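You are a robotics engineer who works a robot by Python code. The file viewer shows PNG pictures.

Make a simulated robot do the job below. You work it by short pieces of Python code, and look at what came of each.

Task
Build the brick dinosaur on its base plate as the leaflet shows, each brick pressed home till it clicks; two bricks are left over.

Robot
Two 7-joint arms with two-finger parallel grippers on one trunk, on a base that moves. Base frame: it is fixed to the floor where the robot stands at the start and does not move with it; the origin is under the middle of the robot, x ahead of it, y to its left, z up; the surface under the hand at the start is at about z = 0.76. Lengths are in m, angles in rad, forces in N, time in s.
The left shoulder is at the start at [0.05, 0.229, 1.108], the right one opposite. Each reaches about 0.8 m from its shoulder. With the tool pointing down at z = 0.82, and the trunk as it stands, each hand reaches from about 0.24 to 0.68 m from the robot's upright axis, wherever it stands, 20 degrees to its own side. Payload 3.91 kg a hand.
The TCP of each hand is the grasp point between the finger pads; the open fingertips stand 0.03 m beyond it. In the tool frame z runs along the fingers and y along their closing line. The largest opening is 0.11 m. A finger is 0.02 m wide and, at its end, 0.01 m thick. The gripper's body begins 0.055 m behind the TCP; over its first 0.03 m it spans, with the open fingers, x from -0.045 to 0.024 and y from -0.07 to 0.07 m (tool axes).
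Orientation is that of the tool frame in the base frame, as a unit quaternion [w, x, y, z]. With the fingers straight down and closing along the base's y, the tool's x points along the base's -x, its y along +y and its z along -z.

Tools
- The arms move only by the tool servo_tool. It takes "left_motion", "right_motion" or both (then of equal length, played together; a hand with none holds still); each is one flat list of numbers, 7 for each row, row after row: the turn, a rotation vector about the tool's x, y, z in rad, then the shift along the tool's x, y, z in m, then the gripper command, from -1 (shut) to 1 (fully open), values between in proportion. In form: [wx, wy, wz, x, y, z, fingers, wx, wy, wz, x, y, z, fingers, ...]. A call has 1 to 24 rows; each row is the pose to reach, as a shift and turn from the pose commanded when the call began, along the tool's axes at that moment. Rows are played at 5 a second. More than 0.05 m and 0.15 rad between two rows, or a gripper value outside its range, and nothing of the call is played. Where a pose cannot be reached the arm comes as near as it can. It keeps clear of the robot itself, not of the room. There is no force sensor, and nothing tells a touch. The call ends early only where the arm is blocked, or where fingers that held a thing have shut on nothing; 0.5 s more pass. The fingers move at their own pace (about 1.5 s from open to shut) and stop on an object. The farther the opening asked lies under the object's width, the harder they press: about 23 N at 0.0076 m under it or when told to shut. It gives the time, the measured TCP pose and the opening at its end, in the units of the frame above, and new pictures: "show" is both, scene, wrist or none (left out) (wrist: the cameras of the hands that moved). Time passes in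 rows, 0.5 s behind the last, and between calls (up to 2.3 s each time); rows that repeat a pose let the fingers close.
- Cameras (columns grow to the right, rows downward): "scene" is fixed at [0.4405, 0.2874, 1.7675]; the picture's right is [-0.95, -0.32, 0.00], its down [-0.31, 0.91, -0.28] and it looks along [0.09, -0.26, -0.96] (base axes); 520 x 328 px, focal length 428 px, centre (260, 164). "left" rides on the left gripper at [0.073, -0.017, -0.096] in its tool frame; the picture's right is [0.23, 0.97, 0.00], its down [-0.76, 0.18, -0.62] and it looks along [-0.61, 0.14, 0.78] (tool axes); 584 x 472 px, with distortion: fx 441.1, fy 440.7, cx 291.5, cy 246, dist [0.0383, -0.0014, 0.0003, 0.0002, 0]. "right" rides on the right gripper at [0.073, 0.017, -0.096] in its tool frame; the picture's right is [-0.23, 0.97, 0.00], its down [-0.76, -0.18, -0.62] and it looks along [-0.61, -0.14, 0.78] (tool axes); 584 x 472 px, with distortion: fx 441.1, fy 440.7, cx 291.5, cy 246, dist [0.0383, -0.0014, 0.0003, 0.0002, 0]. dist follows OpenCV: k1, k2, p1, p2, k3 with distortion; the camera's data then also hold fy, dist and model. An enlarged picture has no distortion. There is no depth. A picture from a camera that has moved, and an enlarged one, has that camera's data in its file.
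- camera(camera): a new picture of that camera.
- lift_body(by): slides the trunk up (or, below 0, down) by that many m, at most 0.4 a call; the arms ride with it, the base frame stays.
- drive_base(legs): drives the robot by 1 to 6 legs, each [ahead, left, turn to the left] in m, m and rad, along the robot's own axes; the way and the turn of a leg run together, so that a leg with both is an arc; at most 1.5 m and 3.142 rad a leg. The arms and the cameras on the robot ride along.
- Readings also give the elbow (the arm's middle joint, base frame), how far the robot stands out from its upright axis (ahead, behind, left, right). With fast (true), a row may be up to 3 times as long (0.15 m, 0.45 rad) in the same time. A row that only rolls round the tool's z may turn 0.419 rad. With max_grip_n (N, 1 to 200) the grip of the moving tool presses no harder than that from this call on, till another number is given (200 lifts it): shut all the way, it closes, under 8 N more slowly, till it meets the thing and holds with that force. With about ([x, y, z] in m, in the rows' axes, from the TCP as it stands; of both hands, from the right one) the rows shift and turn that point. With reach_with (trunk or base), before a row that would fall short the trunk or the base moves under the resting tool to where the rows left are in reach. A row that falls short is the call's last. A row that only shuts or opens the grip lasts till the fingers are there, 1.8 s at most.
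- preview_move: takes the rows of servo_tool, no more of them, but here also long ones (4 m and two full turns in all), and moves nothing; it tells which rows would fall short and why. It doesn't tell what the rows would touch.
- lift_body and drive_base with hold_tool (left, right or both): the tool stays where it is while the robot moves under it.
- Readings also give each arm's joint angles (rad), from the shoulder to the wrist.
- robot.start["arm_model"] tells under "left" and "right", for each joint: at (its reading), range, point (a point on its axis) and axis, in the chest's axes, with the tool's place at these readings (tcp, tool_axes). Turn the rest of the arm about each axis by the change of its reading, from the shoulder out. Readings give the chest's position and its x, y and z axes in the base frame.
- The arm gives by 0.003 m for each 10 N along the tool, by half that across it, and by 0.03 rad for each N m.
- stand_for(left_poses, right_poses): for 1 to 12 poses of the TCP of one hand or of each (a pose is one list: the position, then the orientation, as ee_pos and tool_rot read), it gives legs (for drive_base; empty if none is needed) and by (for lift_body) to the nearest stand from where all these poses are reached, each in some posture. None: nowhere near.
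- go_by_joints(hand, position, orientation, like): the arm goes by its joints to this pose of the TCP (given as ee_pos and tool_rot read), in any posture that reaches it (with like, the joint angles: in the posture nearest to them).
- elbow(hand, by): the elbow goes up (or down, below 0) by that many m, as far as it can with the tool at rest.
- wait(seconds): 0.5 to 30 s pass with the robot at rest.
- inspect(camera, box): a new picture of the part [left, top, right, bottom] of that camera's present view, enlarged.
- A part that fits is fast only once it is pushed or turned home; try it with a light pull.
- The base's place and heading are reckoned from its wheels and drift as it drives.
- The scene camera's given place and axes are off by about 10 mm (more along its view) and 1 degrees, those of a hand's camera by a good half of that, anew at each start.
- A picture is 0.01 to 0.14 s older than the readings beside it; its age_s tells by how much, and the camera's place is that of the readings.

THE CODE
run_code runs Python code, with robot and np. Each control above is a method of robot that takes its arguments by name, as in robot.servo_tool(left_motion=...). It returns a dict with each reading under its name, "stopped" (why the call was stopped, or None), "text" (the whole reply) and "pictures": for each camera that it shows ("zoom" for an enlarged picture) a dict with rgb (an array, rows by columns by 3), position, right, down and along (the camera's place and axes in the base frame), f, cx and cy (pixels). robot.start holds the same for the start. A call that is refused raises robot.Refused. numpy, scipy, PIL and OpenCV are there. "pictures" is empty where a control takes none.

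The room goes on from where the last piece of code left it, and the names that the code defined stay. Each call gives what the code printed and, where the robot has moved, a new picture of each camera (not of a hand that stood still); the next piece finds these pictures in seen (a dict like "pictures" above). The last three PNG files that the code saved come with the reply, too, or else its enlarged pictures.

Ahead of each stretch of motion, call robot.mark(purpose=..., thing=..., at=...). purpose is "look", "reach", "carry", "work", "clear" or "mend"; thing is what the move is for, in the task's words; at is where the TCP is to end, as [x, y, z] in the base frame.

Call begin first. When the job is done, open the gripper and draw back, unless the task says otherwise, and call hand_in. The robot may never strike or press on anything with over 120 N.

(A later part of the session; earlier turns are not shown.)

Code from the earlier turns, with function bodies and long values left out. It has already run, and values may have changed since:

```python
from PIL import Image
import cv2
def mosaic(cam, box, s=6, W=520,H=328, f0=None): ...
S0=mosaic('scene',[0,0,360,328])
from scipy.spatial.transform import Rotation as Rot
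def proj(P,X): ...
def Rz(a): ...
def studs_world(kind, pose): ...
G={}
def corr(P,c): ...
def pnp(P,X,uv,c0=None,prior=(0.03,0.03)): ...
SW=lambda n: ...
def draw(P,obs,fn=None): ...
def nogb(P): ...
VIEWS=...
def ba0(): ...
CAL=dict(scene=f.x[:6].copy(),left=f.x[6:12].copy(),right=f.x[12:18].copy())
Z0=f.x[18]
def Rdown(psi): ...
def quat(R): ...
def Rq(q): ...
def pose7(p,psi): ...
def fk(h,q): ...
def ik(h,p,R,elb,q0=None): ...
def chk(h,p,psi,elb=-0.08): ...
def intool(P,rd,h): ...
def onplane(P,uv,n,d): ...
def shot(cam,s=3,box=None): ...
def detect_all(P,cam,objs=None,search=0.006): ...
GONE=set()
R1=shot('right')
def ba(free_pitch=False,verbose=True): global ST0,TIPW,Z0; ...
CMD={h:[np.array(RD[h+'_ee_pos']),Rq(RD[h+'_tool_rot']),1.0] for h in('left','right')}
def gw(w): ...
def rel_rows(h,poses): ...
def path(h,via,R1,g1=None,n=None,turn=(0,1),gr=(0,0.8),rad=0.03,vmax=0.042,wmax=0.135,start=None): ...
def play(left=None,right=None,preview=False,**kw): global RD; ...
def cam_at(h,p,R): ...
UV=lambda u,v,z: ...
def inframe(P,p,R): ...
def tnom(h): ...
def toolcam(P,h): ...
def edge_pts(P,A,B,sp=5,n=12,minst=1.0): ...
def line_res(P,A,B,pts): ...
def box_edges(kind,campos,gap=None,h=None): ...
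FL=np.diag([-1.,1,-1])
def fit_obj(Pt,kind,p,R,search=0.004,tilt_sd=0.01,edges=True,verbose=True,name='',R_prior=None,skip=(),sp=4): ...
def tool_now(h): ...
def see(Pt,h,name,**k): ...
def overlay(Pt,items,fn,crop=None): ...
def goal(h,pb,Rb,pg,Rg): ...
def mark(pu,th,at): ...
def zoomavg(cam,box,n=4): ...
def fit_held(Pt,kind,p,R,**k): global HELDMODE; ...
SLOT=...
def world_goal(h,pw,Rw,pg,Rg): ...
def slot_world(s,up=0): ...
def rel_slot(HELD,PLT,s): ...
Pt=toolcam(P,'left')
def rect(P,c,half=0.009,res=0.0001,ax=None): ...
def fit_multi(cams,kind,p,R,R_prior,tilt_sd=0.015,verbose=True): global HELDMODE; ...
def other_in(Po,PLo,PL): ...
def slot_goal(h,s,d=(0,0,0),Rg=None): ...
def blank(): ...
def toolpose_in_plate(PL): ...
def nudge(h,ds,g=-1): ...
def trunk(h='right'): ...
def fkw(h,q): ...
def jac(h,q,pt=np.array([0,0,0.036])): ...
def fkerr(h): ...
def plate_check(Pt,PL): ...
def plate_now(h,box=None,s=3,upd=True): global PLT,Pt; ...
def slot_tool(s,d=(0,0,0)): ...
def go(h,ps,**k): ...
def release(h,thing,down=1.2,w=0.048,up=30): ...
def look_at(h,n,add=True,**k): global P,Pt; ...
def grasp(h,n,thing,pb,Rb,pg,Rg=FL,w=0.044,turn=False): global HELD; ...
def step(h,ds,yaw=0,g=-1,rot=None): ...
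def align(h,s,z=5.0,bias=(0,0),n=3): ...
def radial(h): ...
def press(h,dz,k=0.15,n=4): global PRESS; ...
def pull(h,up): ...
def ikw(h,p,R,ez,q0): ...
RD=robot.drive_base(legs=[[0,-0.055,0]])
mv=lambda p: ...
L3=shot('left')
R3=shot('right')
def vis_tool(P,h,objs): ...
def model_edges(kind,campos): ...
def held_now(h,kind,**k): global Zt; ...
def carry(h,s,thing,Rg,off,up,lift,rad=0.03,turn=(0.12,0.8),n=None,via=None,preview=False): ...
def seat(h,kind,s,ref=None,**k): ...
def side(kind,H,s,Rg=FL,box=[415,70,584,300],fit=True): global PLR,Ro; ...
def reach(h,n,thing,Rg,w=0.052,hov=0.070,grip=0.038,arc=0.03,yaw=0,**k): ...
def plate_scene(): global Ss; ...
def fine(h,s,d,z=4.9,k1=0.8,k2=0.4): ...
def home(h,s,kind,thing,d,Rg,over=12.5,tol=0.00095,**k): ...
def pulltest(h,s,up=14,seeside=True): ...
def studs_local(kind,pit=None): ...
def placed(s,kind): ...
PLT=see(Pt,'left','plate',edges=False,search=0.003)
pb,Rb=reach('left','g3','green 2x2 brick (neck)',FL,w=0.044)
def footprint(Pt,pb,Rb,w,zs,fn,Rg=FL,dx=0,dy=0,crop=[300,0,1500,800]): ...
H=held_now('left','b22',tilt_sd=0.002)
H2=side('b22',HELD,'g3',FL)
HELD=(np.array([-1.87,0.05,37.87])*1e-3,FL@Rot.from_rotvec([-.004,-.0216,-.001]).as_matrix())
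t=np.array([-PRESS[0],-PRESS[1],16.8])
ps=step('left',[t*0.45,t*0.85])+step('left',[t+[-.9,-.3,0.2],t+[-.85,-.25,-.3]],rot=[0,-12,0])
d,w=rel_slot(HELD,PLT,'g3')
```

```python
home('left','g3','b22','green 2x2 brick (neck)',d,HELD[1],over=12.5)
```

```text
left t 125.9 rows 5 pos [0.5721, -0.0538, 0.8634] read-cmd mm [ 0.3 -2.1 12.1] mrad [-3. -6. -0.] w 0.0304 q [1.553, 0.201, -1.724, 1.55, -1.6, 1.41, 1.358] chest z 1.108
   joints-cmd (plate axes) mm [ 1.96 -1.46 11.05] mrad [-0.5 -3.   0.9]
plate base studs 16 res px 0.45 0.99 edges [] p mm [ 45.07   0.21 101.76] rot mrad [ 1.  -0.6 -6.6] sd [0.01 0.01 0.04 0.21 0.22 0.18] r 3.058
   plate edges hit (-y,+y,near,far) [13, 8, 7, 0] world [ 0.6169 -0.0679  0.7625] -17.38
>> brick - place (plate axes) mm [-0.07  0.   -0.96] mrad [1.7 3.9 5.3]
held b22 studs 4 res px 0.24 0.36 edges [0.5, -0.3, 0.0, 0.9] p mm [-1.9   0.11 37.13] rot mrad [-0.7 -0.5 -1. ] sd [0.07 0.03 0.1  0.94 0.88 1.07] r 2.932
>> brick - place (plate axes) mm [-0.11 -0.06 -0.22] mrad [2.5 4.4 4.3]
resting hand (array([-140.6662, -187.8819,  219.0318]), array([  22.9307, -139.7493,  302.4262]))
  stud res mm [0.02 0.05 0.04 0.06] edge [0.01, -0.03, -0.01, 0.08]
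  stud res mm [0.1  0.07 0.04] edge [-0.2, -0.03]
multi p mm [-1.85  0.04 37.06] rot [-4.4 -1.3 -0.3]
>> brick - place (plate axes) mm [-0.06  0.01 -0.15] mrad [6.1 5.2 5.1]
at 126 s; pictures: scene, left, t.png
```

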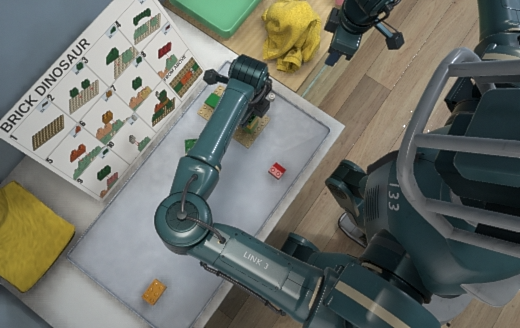

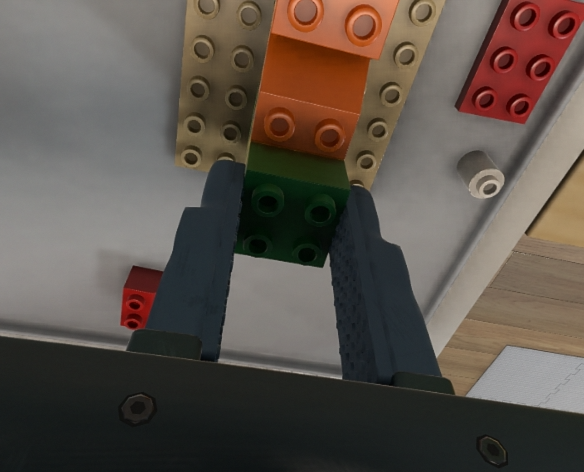

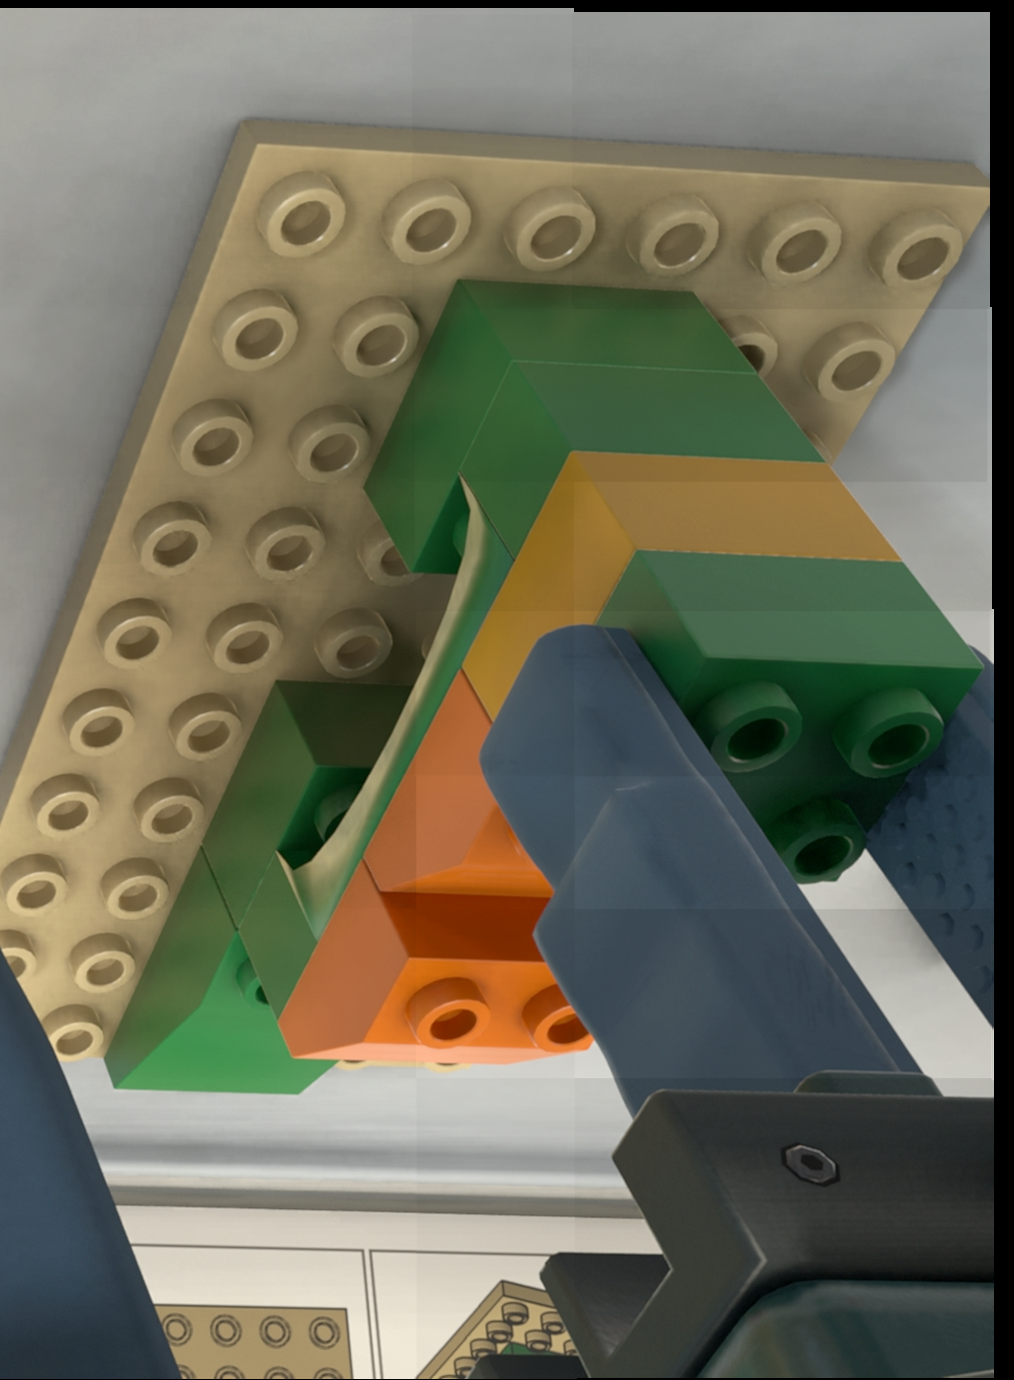

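```python
HELD=(np.array([-1.85,0.04,37.06])*1e-3,HELD[1])
pulltest('left','g3',up=13.2)
release('left','green 2x2 brick (neck)',down=0.9,up=30,w=0.044)
plate_now('left',upd=False); rel_slot(fit_obj(Pt,'b22',*slot_tool('g3'),tilt_sd=0.002,search=0.002),PLT,'g3')
G['red'][3]+=np.pi; SLOT['red']=(SLOT['red'][0],np.pi)
g=G['red']; p,R=world_goal('left',g[:3],Rz(g[3]),[-0.008,0,0.062],FL); p0=CMD['left'][0]
print(p0,p,Rz(G['plate'][3]).T@(p-G['plate'][:3]))
ps=path('left',[p0*0.6+p*0.4+[0,0,(p0[2]-p[2])*0.4+0.012],np.r_[p[:2],p0[2]-0.01],p],R,gw(0.041),rad=0.05)
r=play(ps,preview=True); assert 'every row' in r['text']
print(np.array([Rz(G['plate'][3]).T@(a[0]-G['plate'][:3])-[0,0,.032] for a in ps]).round(3))
mark('reach','red 3x2 plate (mouth)',p-[0,0,0.029]); go('left',ps); pb,Rb=look_at('left','red',add=False)
footprint(Pt,pb,Rb,0.040,[0,0.005],'t.png',dx=-0.008)
Image.fromarray(mosaic('right',[200,60,584,330],s=3)['rgb']).save('t2.png')
```

```text
>> brick - place (plate axes) mm [-0.06  0.02 -0.15] mrad [1.7 3.9 5.3]
left t 126.9 rows 3 pos [0.5732, -0.0547, 0.8648] read-cmd mm [ 0.2 -1.7  0.4] mrad [ 4.  3. -0.] w 0.0304 q [1.559, 0.197, -1.721, 1.546, -1.59, 1.419, 1.354] chest z 1.108
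   joints-cmd (plate axes) mm [ 0.19 -1.26  1.16] mrad [ 3.3  1.5 -1.4]
plate base studs 17 res px 0.51 1.07 edges [] p mm [ 45.12   0.18 101.77] rot mrad [ 6.1  9.4 -6.6] sd [0.01 0.01 0.04 0.21 0.22 0.18] r 3.05
   plate edges hit (-y,+y,near,far) [13, 8, 9, 0] world [ 0.6171 -0.068   0.7634] -17.38
>> brick - place (plate axes) mm [-0.07  0.02 -0.1 ] mrad [1.  4.6 5.4]
resting hand (array([-141.1392, -187.0506,  217.116 ]), array([  18.6943, -144.468 ,  302.6178]))
gap change mm 0.05
left t 128.5 rows 5 pos [0.5722, -0.0534, 0.8951] read-cmd mm [-0.9 -0.3  0.7] mrad [ 4.  3. -2.] w 0.0445 q [1.606, 0.208, -1.682, 1.566, -1.546, 1.466, 1.358] chest z 1.1081
   joints-cmd (plate axes) mm [-1.23 -0.6   1.93] mrad [ 1.   1.9 -0.6]
plate base studs 15 res px 0.29 0.83 edges [] p mm [ 45.89   1.46 133.74] rot mrad [ 2.5  5.3 -2.4] sd [0.02 0.01 0.05 0.3  0.29 0.23] r 3.029
   plate edges hit (-y,+y,near,far) [12, 7, 13, 0] world [ 0.6167 -0.0682  0.7617] -17.14
 b22 studs 4 res px 0.14 0.17 edges [0.2, 0.4, -0.2, -0.2, -0.3, 0.8] p mm [-1.43  1.46 69.39] rot mrad [-1.9 -1.8  4.5] sd [0.09 0.04 0.13 1.68 1.51 1.17] r 2.936
>> brick - place (plate axes) mm [-0.15 -0.05 -0.27] mrad [1.9 1.8 4.5]
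[ 0.5731 -0.0531  0.8944] [ 0.5996 -0.1519  0.8238] [ 0.0057 -0.0865  0.0618]
9 rows; every row is in reach
[[-0.046 -0.004  0.102]
 [-0.039 -0.016  0.106]
 [-0.026 -0.035  0.108]
 [-0.014 -0.056  0.103]
 [-0.002 -0.074  0.093]
 [ 0.005 -0.085  0.072]
 [ 0.006 -0.086  0.049]
 [ 0.006 -0.086  0.035]
 [ 0.006 -0.086  0.03 ]]
left t 130.7 rows 9 pos [0.6003, -0.1528, 0.8242] read-cmd mm [ 0.7 -0.9  0.4] mrad [-1. -6. -4.] w 0.0418 q [1.452, -0.18, -1.735, 0.918, -1.583, 1.386, 1.131] chest z 1.1081
   joints-cmd (plate axes) mm [ 0.8  -1.18  0.26] mrad [ 1.9 -4.8 -5.5]
red p32 studs 6 res px 0.05 0.05 edges [-0.3, -0.2, -1.7, 0.1] p mm [-10.75  -0.03  61.83] rot mrad [-0.4  0.9  0.3] sd [0.09 0.03 0.14 2.01 1.75 0.76] r 2.947
at 131 s; pictures: scene, left, t.png, t2.png
```

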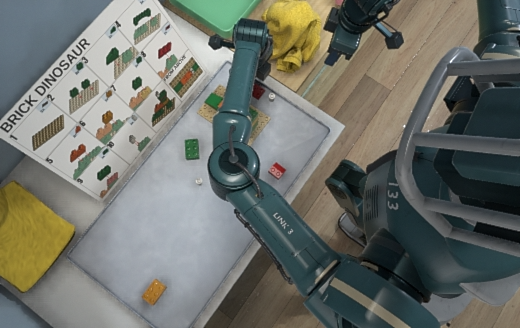

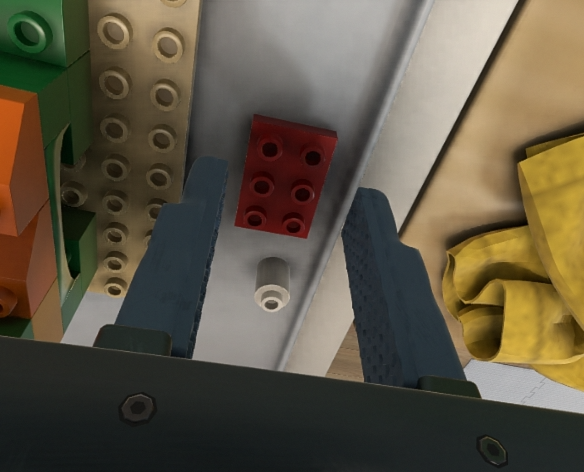

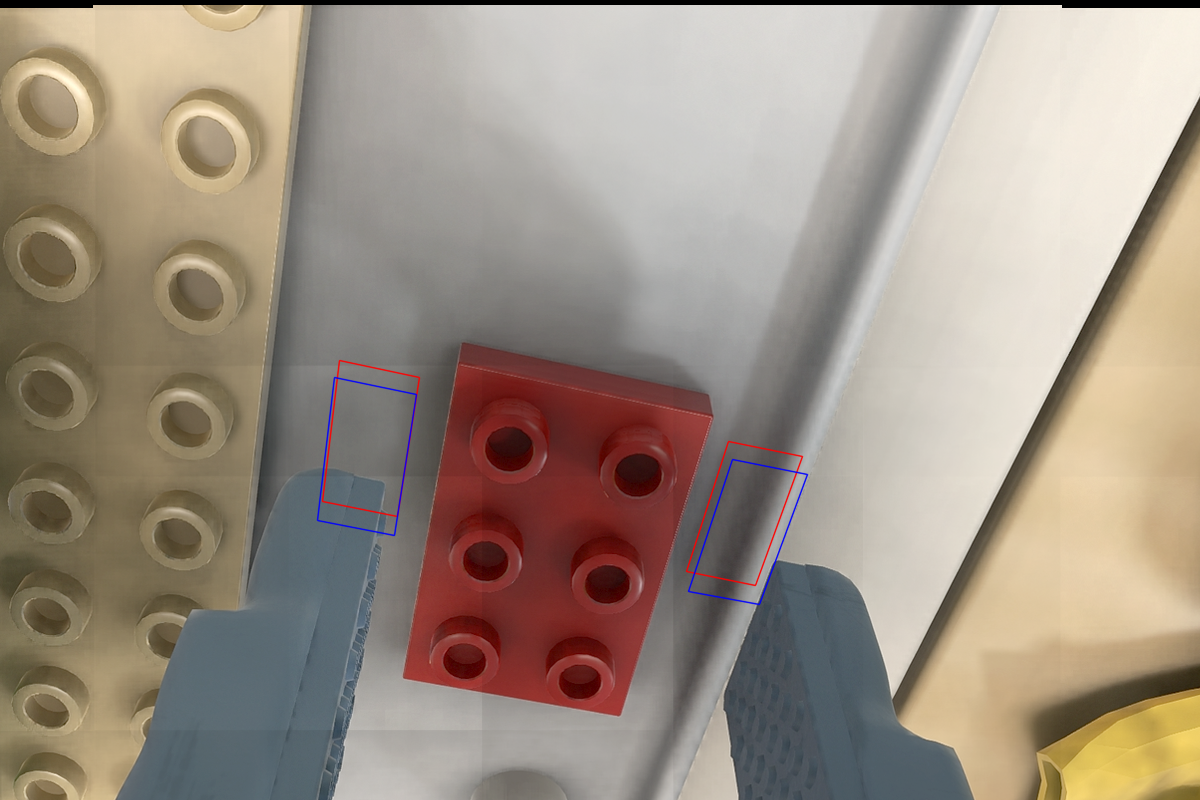

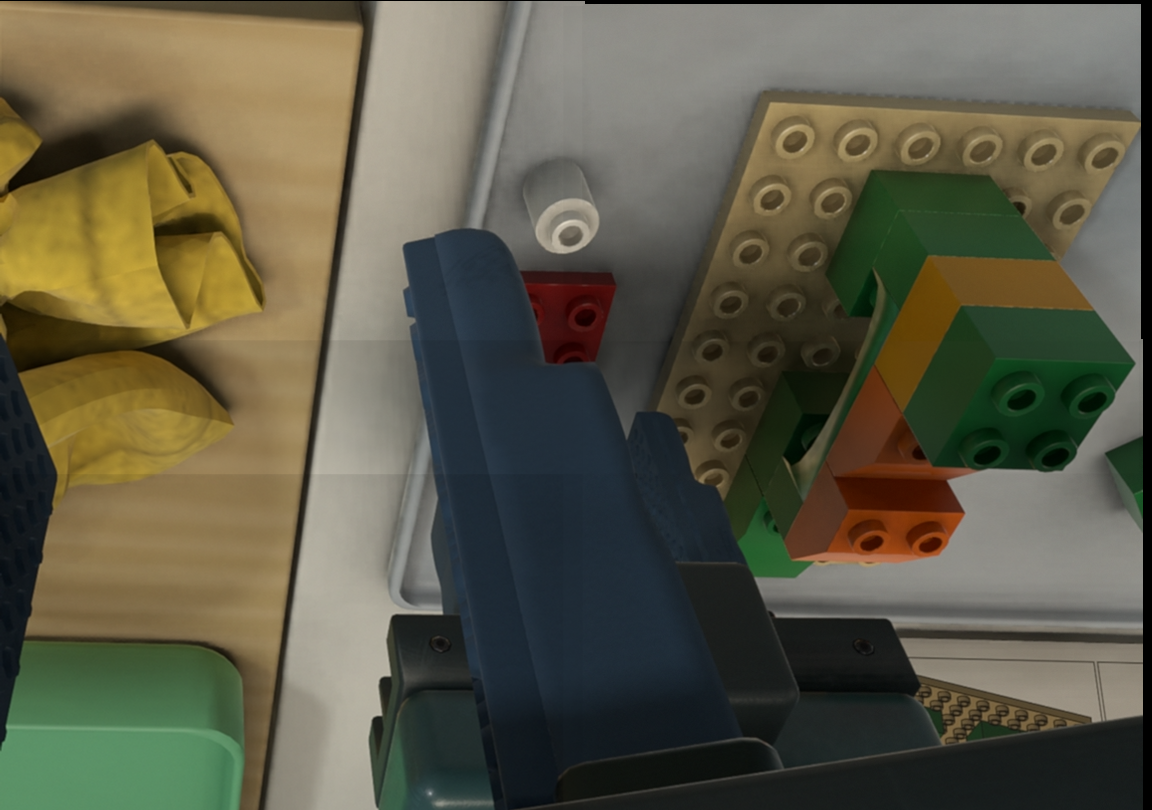

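```python
Ql=inframe(Pt,pb,Rb); Ql['rgb']=Pt['rgb']
g=G['red']
Qs_=inframe(corr(S0,CAL['scene']+VIEWS[0]['n']),g[:3],Rz(g[3]))
Qr=inframe(corr(R1,CAL['right']+VIEWS[4]['n']),g[:3],Rz(g[3]))
L3t=corr(L3,CAL['left']); o=fit_obj(L3t,'p32',g[:3],Rz(g[3]),tilt_sd=0.001,edges=False); Q3=inframe(L3t,*o)
R3t=corr(R3,CAL['right']); o=fit_obj(R3t,'p32',g[:3],Rz(g[3]),tilt_sd=0.001,edges=False); Q4=inframe(R3t,*o)
ims=[]
for Q in(Ql,Qs_,Qr,Q3,Q4):
    print((Q['position']*1e3).round())
    X,Y=np.meshgrid(np.arange(-0.016,0.0,0.0001),np.arange(0.01,0.045,0.00004),indexing='ij')
    uv=proj(Q,np.stack([X,Y,0*X],-1)).astype(np.float32); im=cv2.remap(Q['rgb'],uv[...,0],uv[...,1],cv2.INTER_CUBIC)
    for y in range(10,45,5): x=int((y-10)/0.04); im[:12,x]=(255,0,0); cv2.putText(im,str(y),(x+2,24),0,0.5,(0,0,255))
    ims.append(im)
Image.fromarray(np.vstack(ims)).save('t.png')
```

```text
p32 studs 4 res px 0.07 0.11 edges [] p mm [ 592.18 -149.83  762.16] rot mrad [0.1 0.1 1.3] sd [0.13 0.1  0.22 0.98 0.96 0.99] r 2.952
 p32 studs 6 res px 0.06 0.1 edges [] p mm [ 592.08 -151.73  761.7 ] rot mrad [ 0.1 -0.  -2.8] sd [0.51 0.04 0.56 0.98 0.97 1.58] r 2.866
[-88. -17. 157.]
[ 258. -383. 1010.]
[178.   5. 340.]
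[120. -41. 179.]
[261.  94. 312.]
at 131 s; pictures: t.png
```

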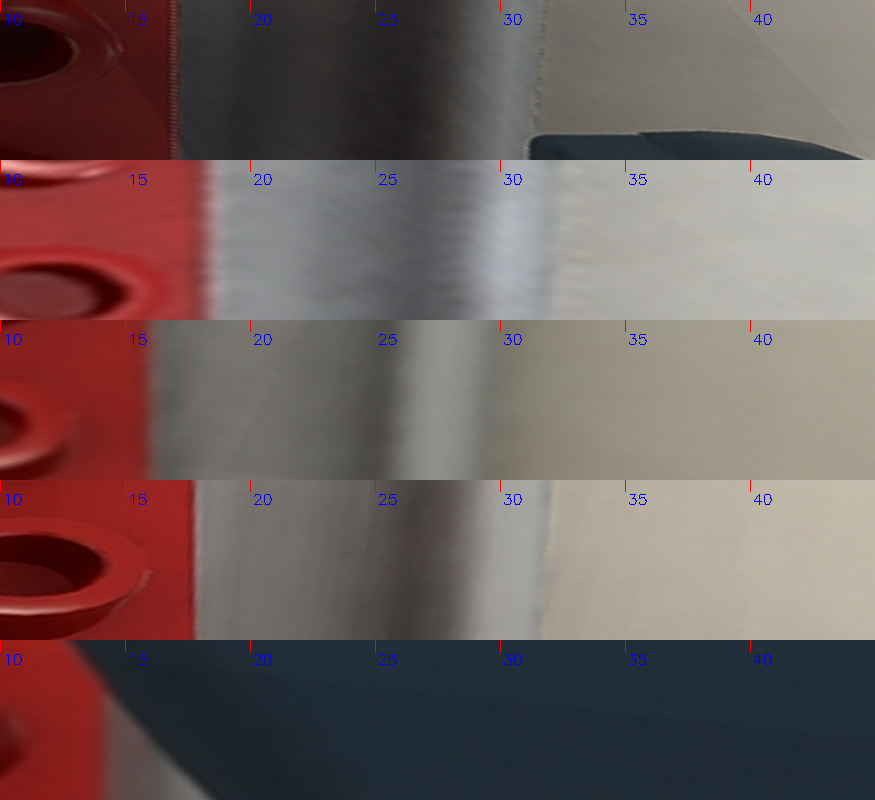

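```python
p=CMD['left'][0]+CMD['left'][1]@(pb-np.array([-0.0083,0.0008,0.0450])); R=CMD['left'][1]
print(Rot.from_matrix(Rb@FL).as_rotvec())
go('left',path('left',[p],R,gw(0.0315),n=4))
def loose(h,n,box=[170,70,420,330]):
    global Pt
    Pt=toolcam(mosaic(h,box,s=4),h); return see(Pt,h,n,tilt_sd=0.003,search=0.005,edges=False)
pb,Rb=loose('left','red'); footprint(Pt,pb,Rb,RD['left_width'],[0.0064,0.009],'t.png',dx=pb[0],dy=-pb[1],crop=[0,0,1000,1000])
```

```text
[-0.0004 -0.0051 -0.0044]
left t 131.8 rows 4 pos [0.5976, -0.1522, 0.8067] read-cmd mm [ 0.2 -1.8 -0.3] mrad [-1. -6. -4.] w 0.0327 q [1.422, -0.183, -1.751, 0.913, -1.599, 1.36, 1.134] chest z 1.1081
   joints-cmd (plate axes) mm [ 0.   -2.04 -0.04] mrad [ 1.2 -4.1 -5.9]
red p32 studs 6 res px 0.1 0.26 edges [] p mm [-8.16  0.37 44.96] rot mrad [-1.1 -1.2  0.2] sd [0.08 0.02 0.1  1.57 1.43 0.55] r 2.935
at 132 s; pictures: scene, left, t.png
```

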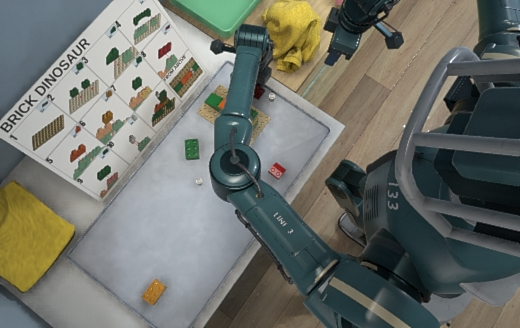

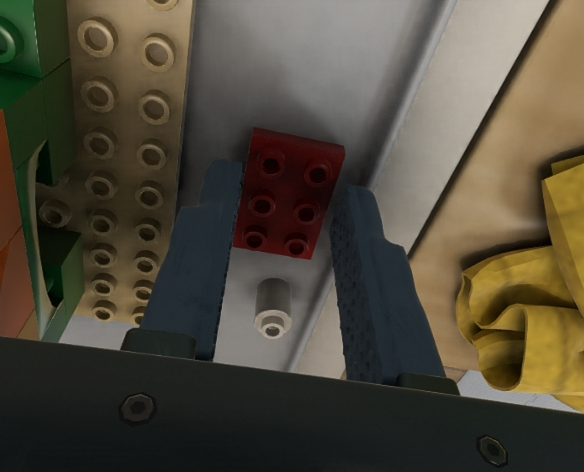

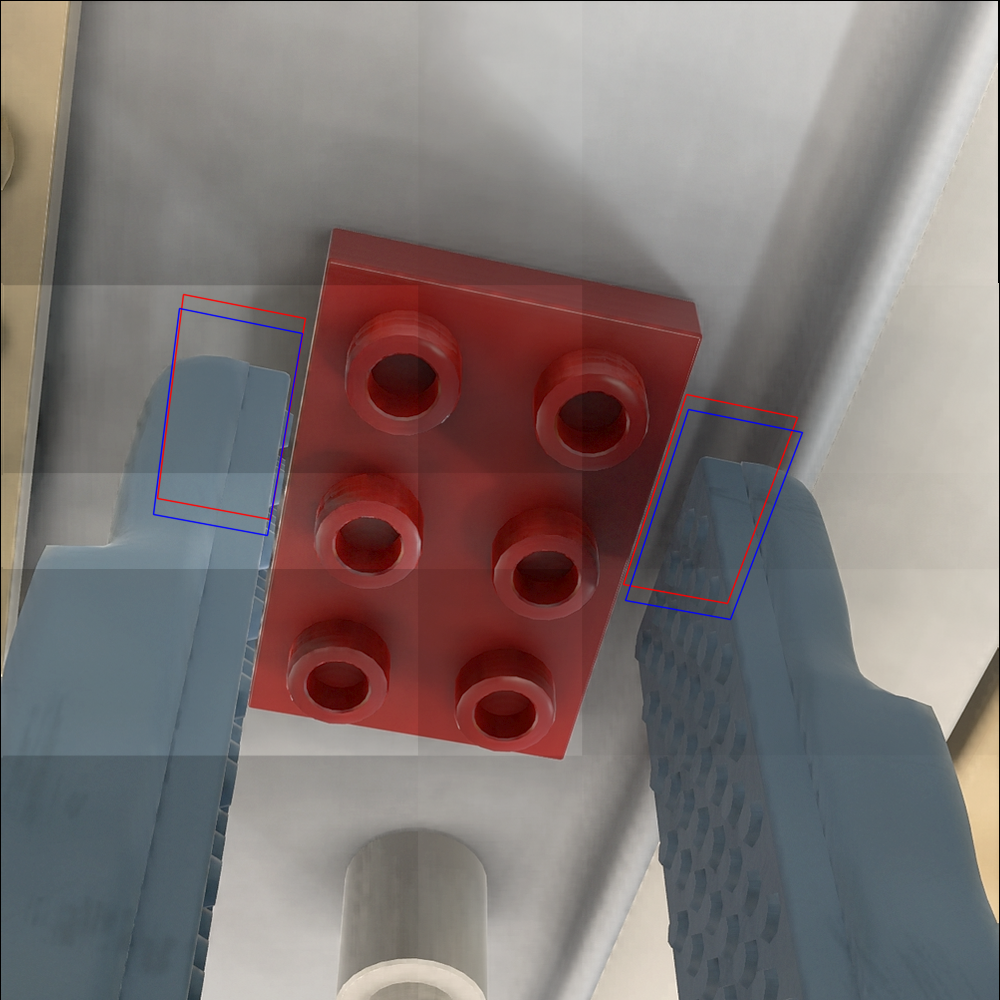

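```python
p0=CMD['left'][0].copy(); R=CMD['left'][1]; T=lambda *d:p0+R@np.array(d)*1e-3
ps=[(T(0,-.1,1.0),R,gw(0.0288)),(T(0,-.1,3.0),R,gw(0.0288)),(T(0,-.1,5.5),R,gw(0.0288)),(T(0,-.1,7.1),R,gw(0.0288)),(T(0,-.1,7.1),R,-1)]
mark('reach','red 3x2 plate (mouth)',ps[-1][0]); go('left',ps)
pb,Rb=loose('left','red'); Image.fromarray(np.clip((Pt['rgb']/255)**0.7*300,0,255).astype(np.uint8)).save('t.png')
```

```text
left t 133.4 rows 5 pos [0.5983, -0.1516, 0.8006] read-cmd mm [ 0.9 -1.3  0.7] mrad [-3. -4. -2.] w 0.0245 q [1.412, -0.183, -1.758, 0.906, -1.602, 1.351, 1.134] chest z 1.1081
   joints-cmd (plate axes) mm [ 0.27 -0.59  0.91] mrad [ 2.1 -3.3 -0.8]
red p32 studs 5 res px 0.24 0.32 edges [] p mm [-7.28  0.18 38.52] rot mrad [-1.1 -3.2 -4.1] sd [0.09 0.02 0.11 1.61 1.45 0.57] r 2.947
at 133 s; pictures: scene, left, t.png
```

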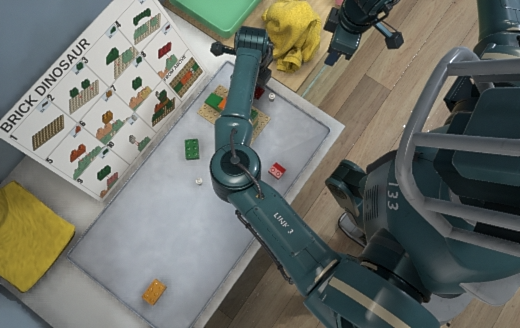

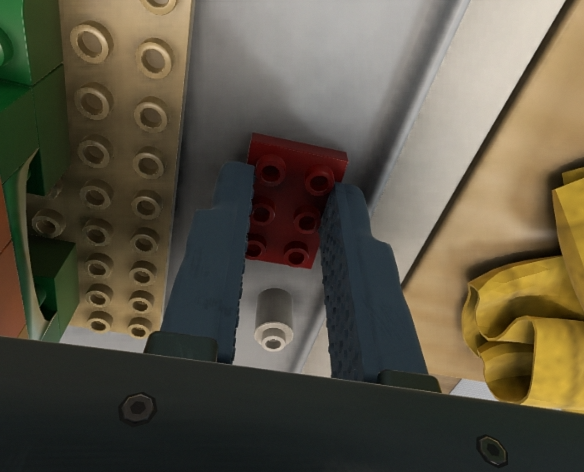

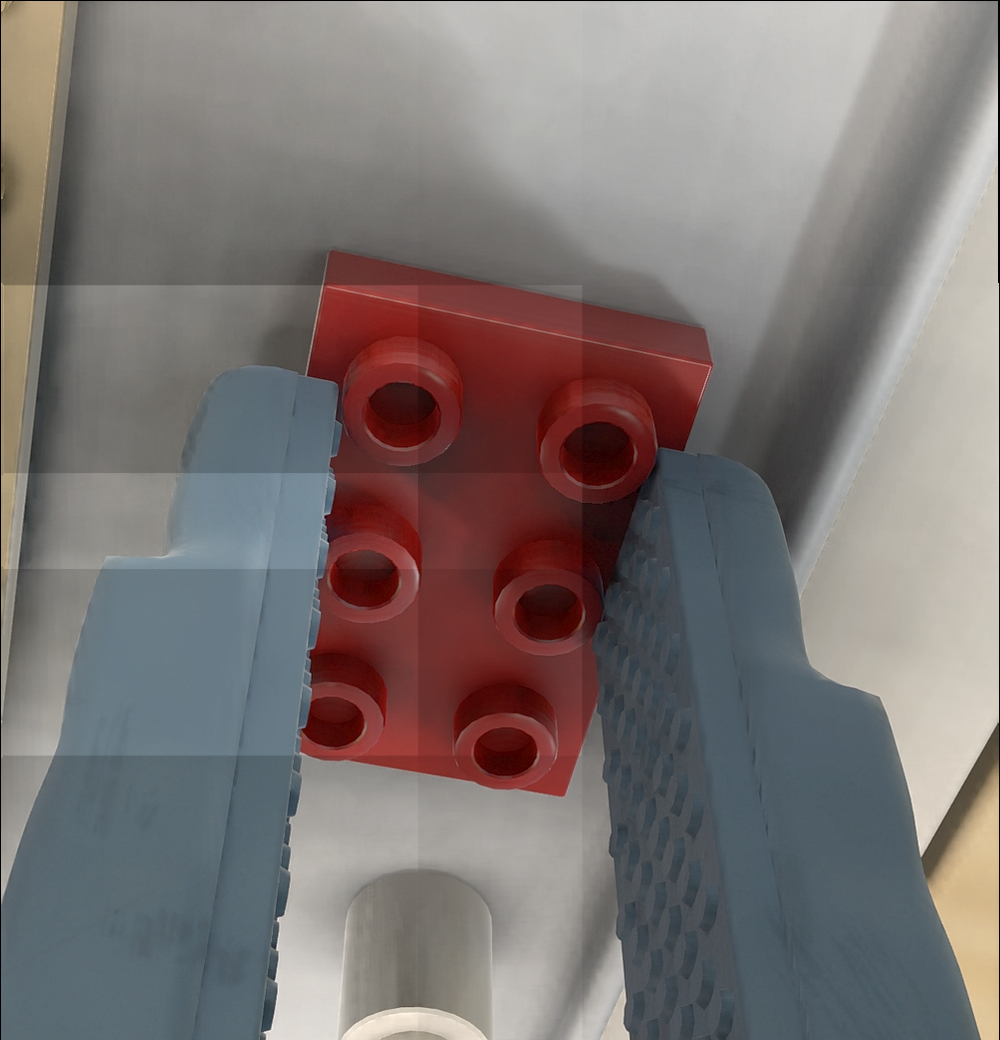

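```python
GONE.add('red'); HELD=(pb,FL); HELD=held_now('left','p32',tilt_sd=0.004); plate_scene()
pw,Rw=slot_world('red',0.006); pw=pw+Rz(G['plate'][3])@np.array([-.0015,-.0002,0]); p,R=world_goal('left',pw,Rw,HELD[0],FL)
mark('carry','red 3x2 plate (mouth)',p-[0,0,.006])
p0=CMD['left'][0]; go('left',[(p0+[0,0,z],CMD['left'][1],-1) for z in(0.003,0.006)])
H=held_now('left','p32',tilt_sd=0.02); print((H[0]-HELD[0])*1e3)
assert np.linalg.norm(H[0]-HELD[0])<0.0005 and RD['left_width']>0.0235
top=Z0+HELD[0][2]+0.118; p0=CMD['left'][0]
carry('left','red','red 3x2 plate (mouth)',FL,[-0.0015,-0.0002],0.006,0.118,rad=0.045,via=[np.r_[p0[:2],top-0.01],np.r_[p[:2],top]])
plate_now('left',upd=False); H=held_now('left','p32',tilt_sd=0.004); rel_slot(HELD,PLT,'red'); rel_slot(H,PLT,'red'); H2=side('p32',HELD,'red',FL)
```

```text
held p32 studs 6 res px 0.27 0.38 edges [-0.5, 0.3] p mm [-7.3   0.18 38.55] rot mrad [-0.2 -7.1 -2. ] sd [0.1  0.03 0.13 2.16 1.86 0.82] r 2.948
plate by scene 14 [ 0.6186 -0.0679] -17.03 was [ 0.6194 -0.0675] -17.01
left t 134.2 rows 2 pos [0.5997, -0.1521, 0.8058] read-cmd mm [ 2.3 -1.8 -0.1] mrad [-1. -4. -2.] w 0.0245 q [1.422, -0.183, -1.751, 0.908, -1.597, 1.361, 1.134] chest z 1.1081
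   joints-cmd (plate axes) mm [ 1.03 -1.23  1.04] mrad [ 1.8 -2.8 -0.6]
held p32 studs 4 res px 0.14 0.24 edges [-0.4, 0.5] p mm [-7.28  0.16 38.53] rot mrad [-1.   0.1  1. ] sd [0.14 0.04 0.18 3.13 2.64 1.17] r 2.945
[ 0.0182 -0.0207 -0.0246]
left t 136.9 rows 12 pos [0.5715, -0.0557, 0.8884] read-cmd mm [ 0.7 -2.6 -1.2] mrad [-2.  0.  0.] w 0.0245 q [1.587, 0.202, -1.679, 1.552, -1.553, 1.464, 1.351] chest z 1.1081
   joints-cmd (plate axes) mm [ 1.24 -1.73  0.41] mrad [-2.1 -0.6 -0.1]
plate base studs 14 res px 0.33 0.99 edges [] p mm [ 47.46  -0.88 126.94] rot mrad [ 1.5  1.7 -0.6] sd [0.02 0.01 0.05 0.3  0.29 0.24] r 3.032
   plate edges hit (-y,+y,near,far) [12, 7, 13, 0] world [ 0.6171 -0.069   0.7615] -17.07
held p32 studs 6 res px 0.29 0.47 edges [-0.7, 0.8] p mm [-7.3   0.14 38.52] rot mrad [-1.9 -1.6 -0.5] sd [0.11 0.03 0.14 2.19 1.91 0.82] r 2.936
>> brick - place (plate axes) mm [ 1.07 -0.8   5.08] mrad [-3.3  5.2 -1.3]
>> brick - place (plate axes) mm [ 1.07 -0.76  5.12] mrad [-1.4  6.8 -1.7]
resting hand (array([-140.9353, -186.5531,  218.5221]), array([  22.8004, -138.2714,  297.0004]))
  stud res mm [0.04 0.08 0.1  0.16 0.09 0.1 ] edge [-0.04, 0.0]
  stud res mm [0.18 0.1 ] edge [-0.47, 0.14]
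multi p mm [-7.04  0.23 38.23] rot [ 4.6 -5.6  0.4]
>> brick - place (plate axes) mm [ 1.33 -0.85  5.41] mrad [-8.1  3.7  1.2]
at 137 s; pictures: scene, left, t.png
```

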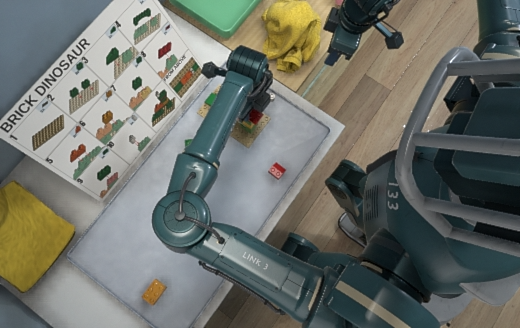

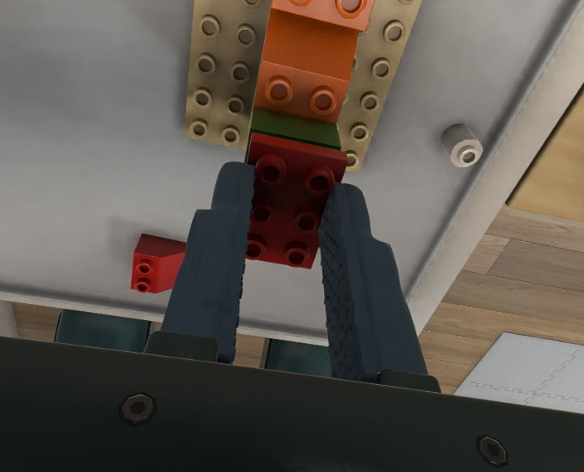

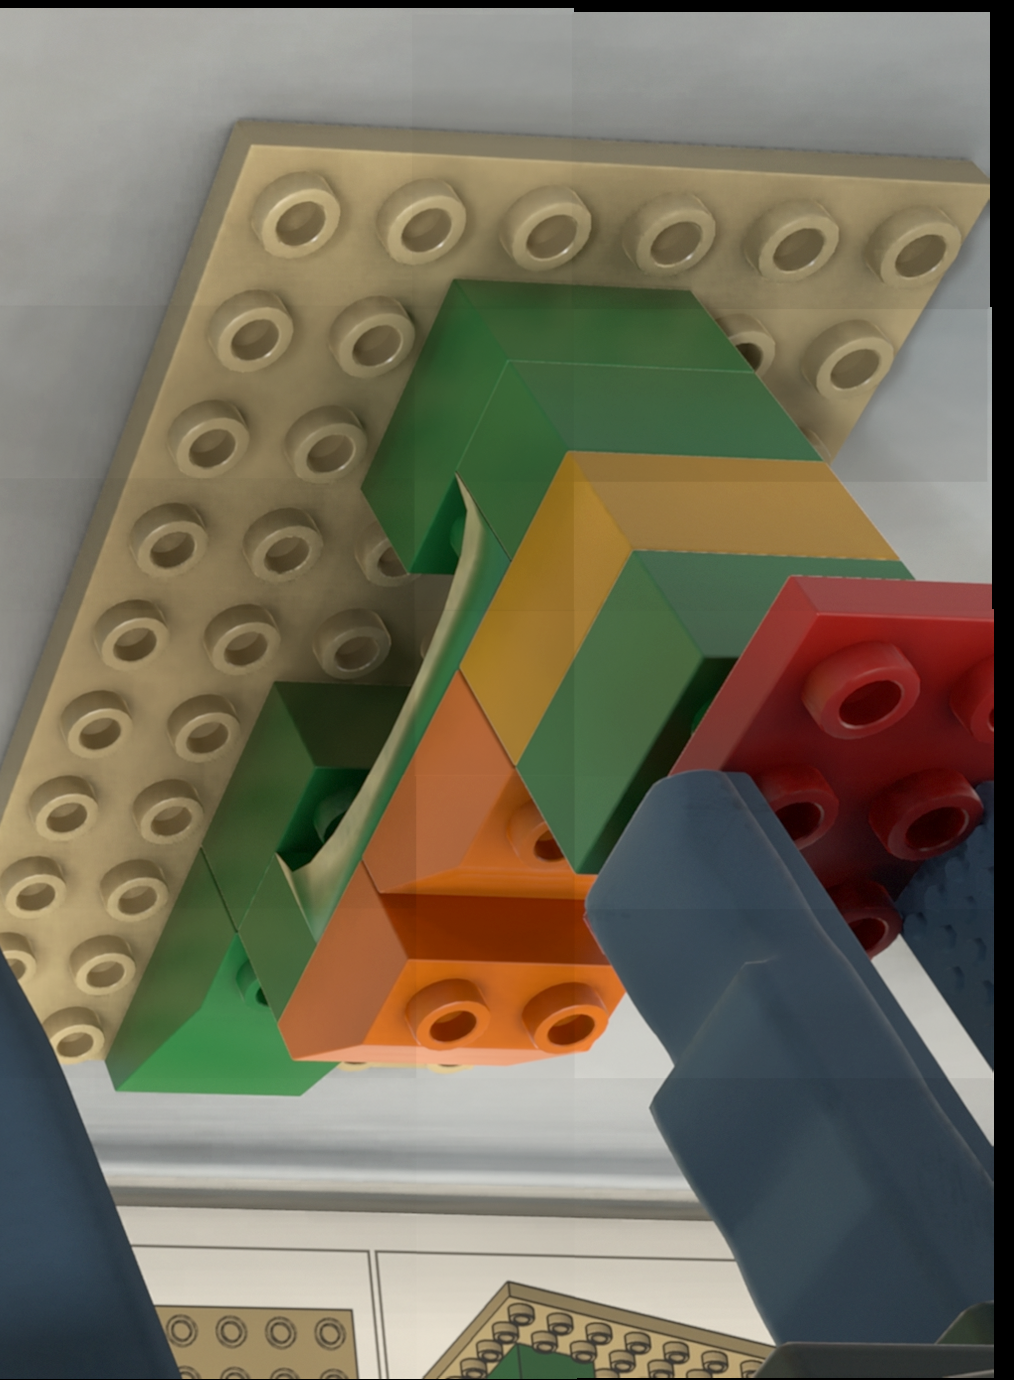

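```python
HELD=(np.array([-7.22,0.17,38.45])*1e-3,HELD[1]); d,w=rel_slot(HELD,PLT,'red')
d,w=fine('left','red',d,z=4.7,k1=0.7,k2=0.35)
home('left','red','p32','red 3x2 plate (mouth)',d,FL,over=13,tol=0.00075,tilt_sd=0.02)
```

```text
>> brick - place (plate axes) mm [ 1.15 -0.79  5.19] mrad [-3.3  5.2 -1.3]
left t 137.4 rows 2 pos [0.5709, -0.0543, 0.888] read-cmd mm [ 0.4 -1.5 -1.1] mrad [-2.  0.  0.] w 0.0245 q [1.587, 0.206, -1.681, 1.559, -1.555, 1.463, 1.353] chest z 1.1081
   joints-cmd (plate axes) mm [ 0.76 -0.73  0.23] mrad [-0.8 -1.5 -1.2]
plate base studs 15 res px 0.4 0.93 edges [] p mm [ 48.    -0.39 126.46] rot mrad [ 1.6  1.2 -0.2] sd [0.02 0.01 0.05 0.3  0.29 0.23] r 3.022
   plate edges hit (-y,+y,near,far) [11, 7, 14, 0] world [ 0.6169 -0.0682  0.7616] -17.04
>> brick - place (plate axes) mm [ 0.64 -0.27  4.73] mrad [-3.4  5.6 -1.7]
left t 138.6 rows 5 pos [0.5722, -0.054, 0.8879] read-cmd mm [ 2.9 -2.6 16.5] mrad [-5. -9.  0.] w 0.0245 q [1.581, 0.206, -1.682, 1.559, -1.567, 1.456, 1.354] chest z 1.1086
   joints-cmd (plate axes) mm [ 3.47 -2.24 15.79] mrad [-3.8 -8.6 -1.5]
plate base studs 15 res px 0.38 0.86 edges [] p mm [ 46.52   0.13 125.76] rot mrad [ 3.9  1.9 -1.3] sd [0.02 0.01 0.05 0.29 0.29 0.23] r 3.036
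   plate edges hit (-y,+y,near,far) [12, 7, 12, 0] world [ 0.6178 -0.0684  0.7626] -17.11
>> brick - place (plate axes) mm [1.18 0.44 3.43] mrad [-6.2 -5.3 -0.6]
held p32 studs 6 res px 0.19 0.41 edges [-0.8, 0.6] p mm [-7.37  0.1  38.31] rot mrad [ -7.2 -11.9  -1.1] sd [0.11 0.04 0.14 2.58 2.15 0.82] r 2.935
>> brick - place (plate axes) mm [1.03 0.51 3.58] mrad [ 1.   6.6 -1.7]
resting hand (array([-142.1481, -186.3712,  218.9686]), array([  22.3643, -139.8972,  297.2344]))
  stud res mm [0.03 0.08 0.06 0.12 0.05 0.07] edge [-0.04, -0.01]
  stud res mm [0.08 0.05] edge [-0.34, 0.15]
multi p mm [-7.08  0.13 37.99] rot [ -4.2 -14.3  -1.3]
>> brick - place (plate axes) mm [1.32 0.48 3.9 ] mrad [-2.2  1.9  0.1]
at 139 s; pictures: scene, t.png
```

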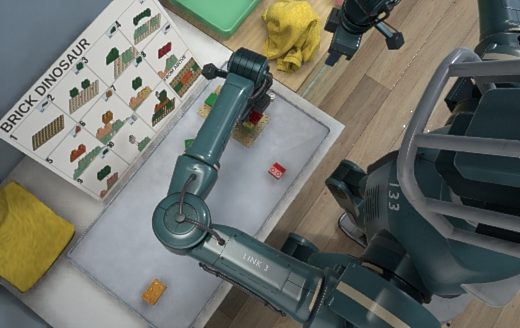

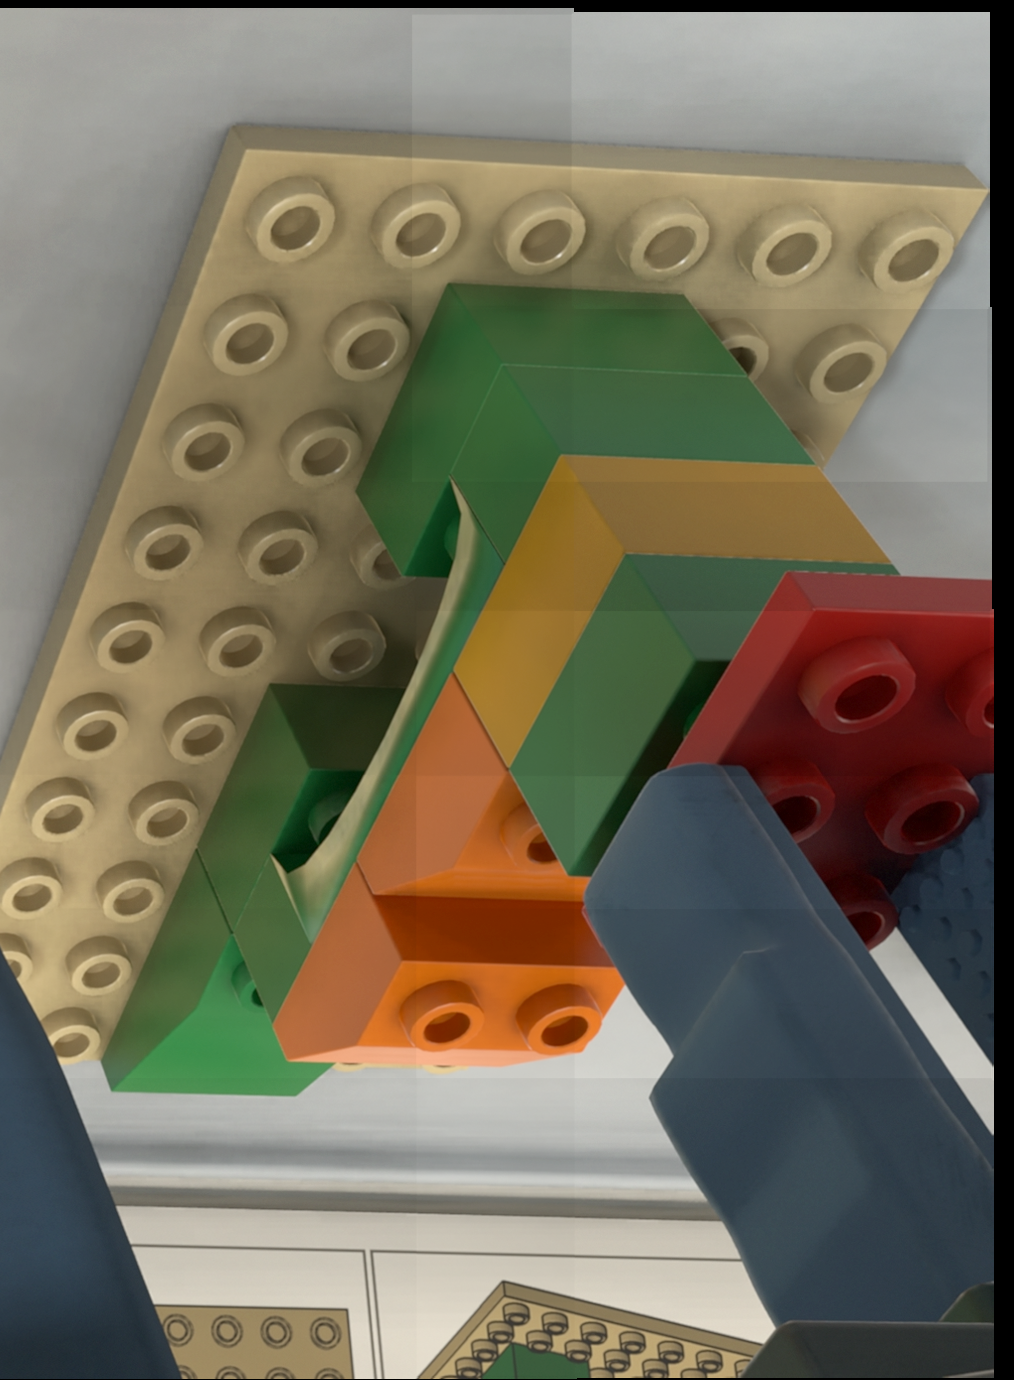

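```python
HELD=(np.array([-7.25,0.12,38.2])*1e-3,FL@Rot.from_rotvec([-.003,-.012,-.001]).as_matrix())
t=np.array([-PRESS[0],-PRESS[1],-PRESS[2]])
ps=step('left',[t*0.45,t*0.85,t+[-.3,0,0.8],t+[-.55,.05,.6],t+[-.55,.05,-.3]])
mark('mend','red 3x2 plate (mouth)',ps[-1][0]); go('left',ps); plate_now('left',upd=False); d,w=rel_slot(HELD,PLT,'red'); H=held_now('left','p32',tilt_sd=0.01); rel_slot(H,PLT,'red'); blank()
```

```text
left t 139.9 rows 5 pos [0.57, -0.0538, 0.8885] read-cmd mm [-0.2 -1.1 -0.3] mrad [0. 0. 0.] w 0.0245 q [1.587, 0.209, -1.679, 1.564, -1.555, 1.464, 1.356] chest z 1.1071
   joints-cmd (plate axes) mm [ 0.33 -0.25  0.15] mrad [-1.8 -1.2 -0.2]
plate base studs 15 res px 0.46 0.92 edges [] p mm [ 48.97   0.76 127.03] rot mrad [ 3.6  2.1 -0.6] sd [0.02 0.01 0.05 0.29 0.28 0.22] r 3.029
   plate edges hit (-y,+y,near,far) [11, 6, 10, 0] world [ 0.6166 -0.0689  0.7615] -17.07
>> brick - place (plate axes) mm [-0.4   0.91  5.51] mrad [-0.6  9.9 -0.2]
held p32 studs 5 res px 0.23 0.27 edges [-0.6, 0.5] p mm [-7.33  0.08 38.24] rot mrad [-6.9 -6.7 -1.9] sd [0.12 0.04 0.15 2.69 2.2  0.84] r 2.937
>> brick - place (plate axes) mm [-0.48  0.96  5.46] mrad [ 6.2 16.6 -2.1]
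at 140 s; pictures: scene, t.png
```

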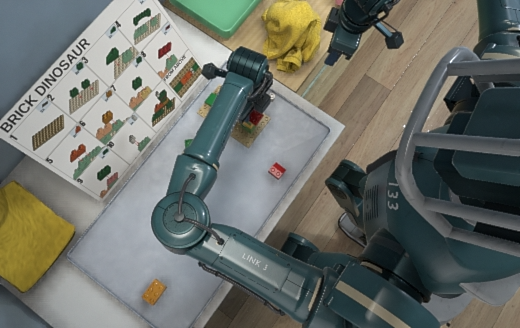

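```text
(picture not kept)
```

```python
go('left',step('left',[(.3,-1.0,-.4),(.2,-.65,-1.2)])); plate_now('left',upd=False); d,w=rel_slot(HELD,PLT,'red')
def press(h,dz,k=0.1,n=5):
    global PRESS
    z=np.r_[1.2,3.5,np.linspace(3.5,dz,n-1)[1:]]; rd=radial(h)
    T=[-rd*k*max(0,a-3.5)+[0,0,-a] for a in z]; PRESS=T[-1]
    return go(h,step(h,T))
home('left','red','p32','red 3x2 plate (mouth)',d,HELD[1],over=13,tol=0.0006,tilt_sd=0.02)
```

```text
left t 140.5 rows 2 pos [0.5705, -0.0553, 0.8889] read-cmd mm [ 0.3 -2.   1.3] mrad [0. 0. 0.] w 0.0245 q [1.583, 0.204, -1.679, 1.557, -1.557, 1.464, 1.353] chest z 1.1071
   joints-cmd (plate axes) mm [ 0.59 -0.87 -0.18] mrad [-1.3  0.1 -1.4]
plate base studs 14 res px 0.4 1.1 edges [] p mm [ 48.09  -0.39 126.11] rot mrad [ 3.5  1.6 -0.6] sd [0.02 0.01 0.05 0.3  0.29 0.22] r 3.029
   plate edges hit (-y,+y,near,far) [11, 7, 14, 0] world [ 0.6166 -0.069   0.7628] -17.06
>> brick - place (plate axes) mm [ 0.52 -0.24  4.62] mrad [-0.5 10.4 -0.3]
left t 141.7 rows 5 pos [0.5708, -0.0539, 0.8832] read-cmd mm [ 1.6 -1.7 13.2] mrad [-5. -7.  4.] w 0.0245 q [1.574, 0.204, -1.686, 1.557, -1.574, 1.454, 1.36] chest z 1.108
   joints-cmd (plate axes) mm [ 3.07 -1.22 12.59] mrad [-0.4 -8.1  3.7]
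plate base studs 15 res px 0.37 1.04 edges [] p mm [ 48.15  -0.14 121.5 ] rot mrad [ 0.8  1.8 -0.1] sd [0.02 0.01 0.05 0.28 0.28 0.21] r 3.029
   plate edges hit (-y,+y,near,far) [12, 7, 12, 0] world [ 0.6178 -0.0683  0.7621] -17.04
>> brick - place (plate axes) mm [-0.25 -0.2  -0.48] mrad [-0.6  1.7  3.3]
held p32 studs 6 res px 0.33 1.11 edges [-0.8, 0.6] p mm [-7.46  0.11 38.43] rot mrad [-5.1 -5.5 -2.5] sd [0.12 0.04 0.15 2.72 2.25 0.88] r 2.954
>> brick - place (plate axes) mm [-0.47 -0.19 -0.71] mrad [4.5 7.2 0.8]
resting hand (array([-142.1803, -186.5327,  219.1477]), array([  22.4262, -139.7049,  298.8108]))
  stud res mm [0.08 0.09 0.03 0.22 0.05 0.06] edge [-0.02, -0.05]
  stud res mm [0.07 0.05] edge [0.05, 0.16]
multi p mm [-6.99  0.08 37.87] rot [-3.7  2.8  0.2]
>> brick - place (plate axes) mm [ 0.   -0.16 -0.15] mrad [ 3.2 -1.1  3.5]
at 142 s; pictures: scene, left, t.png
```

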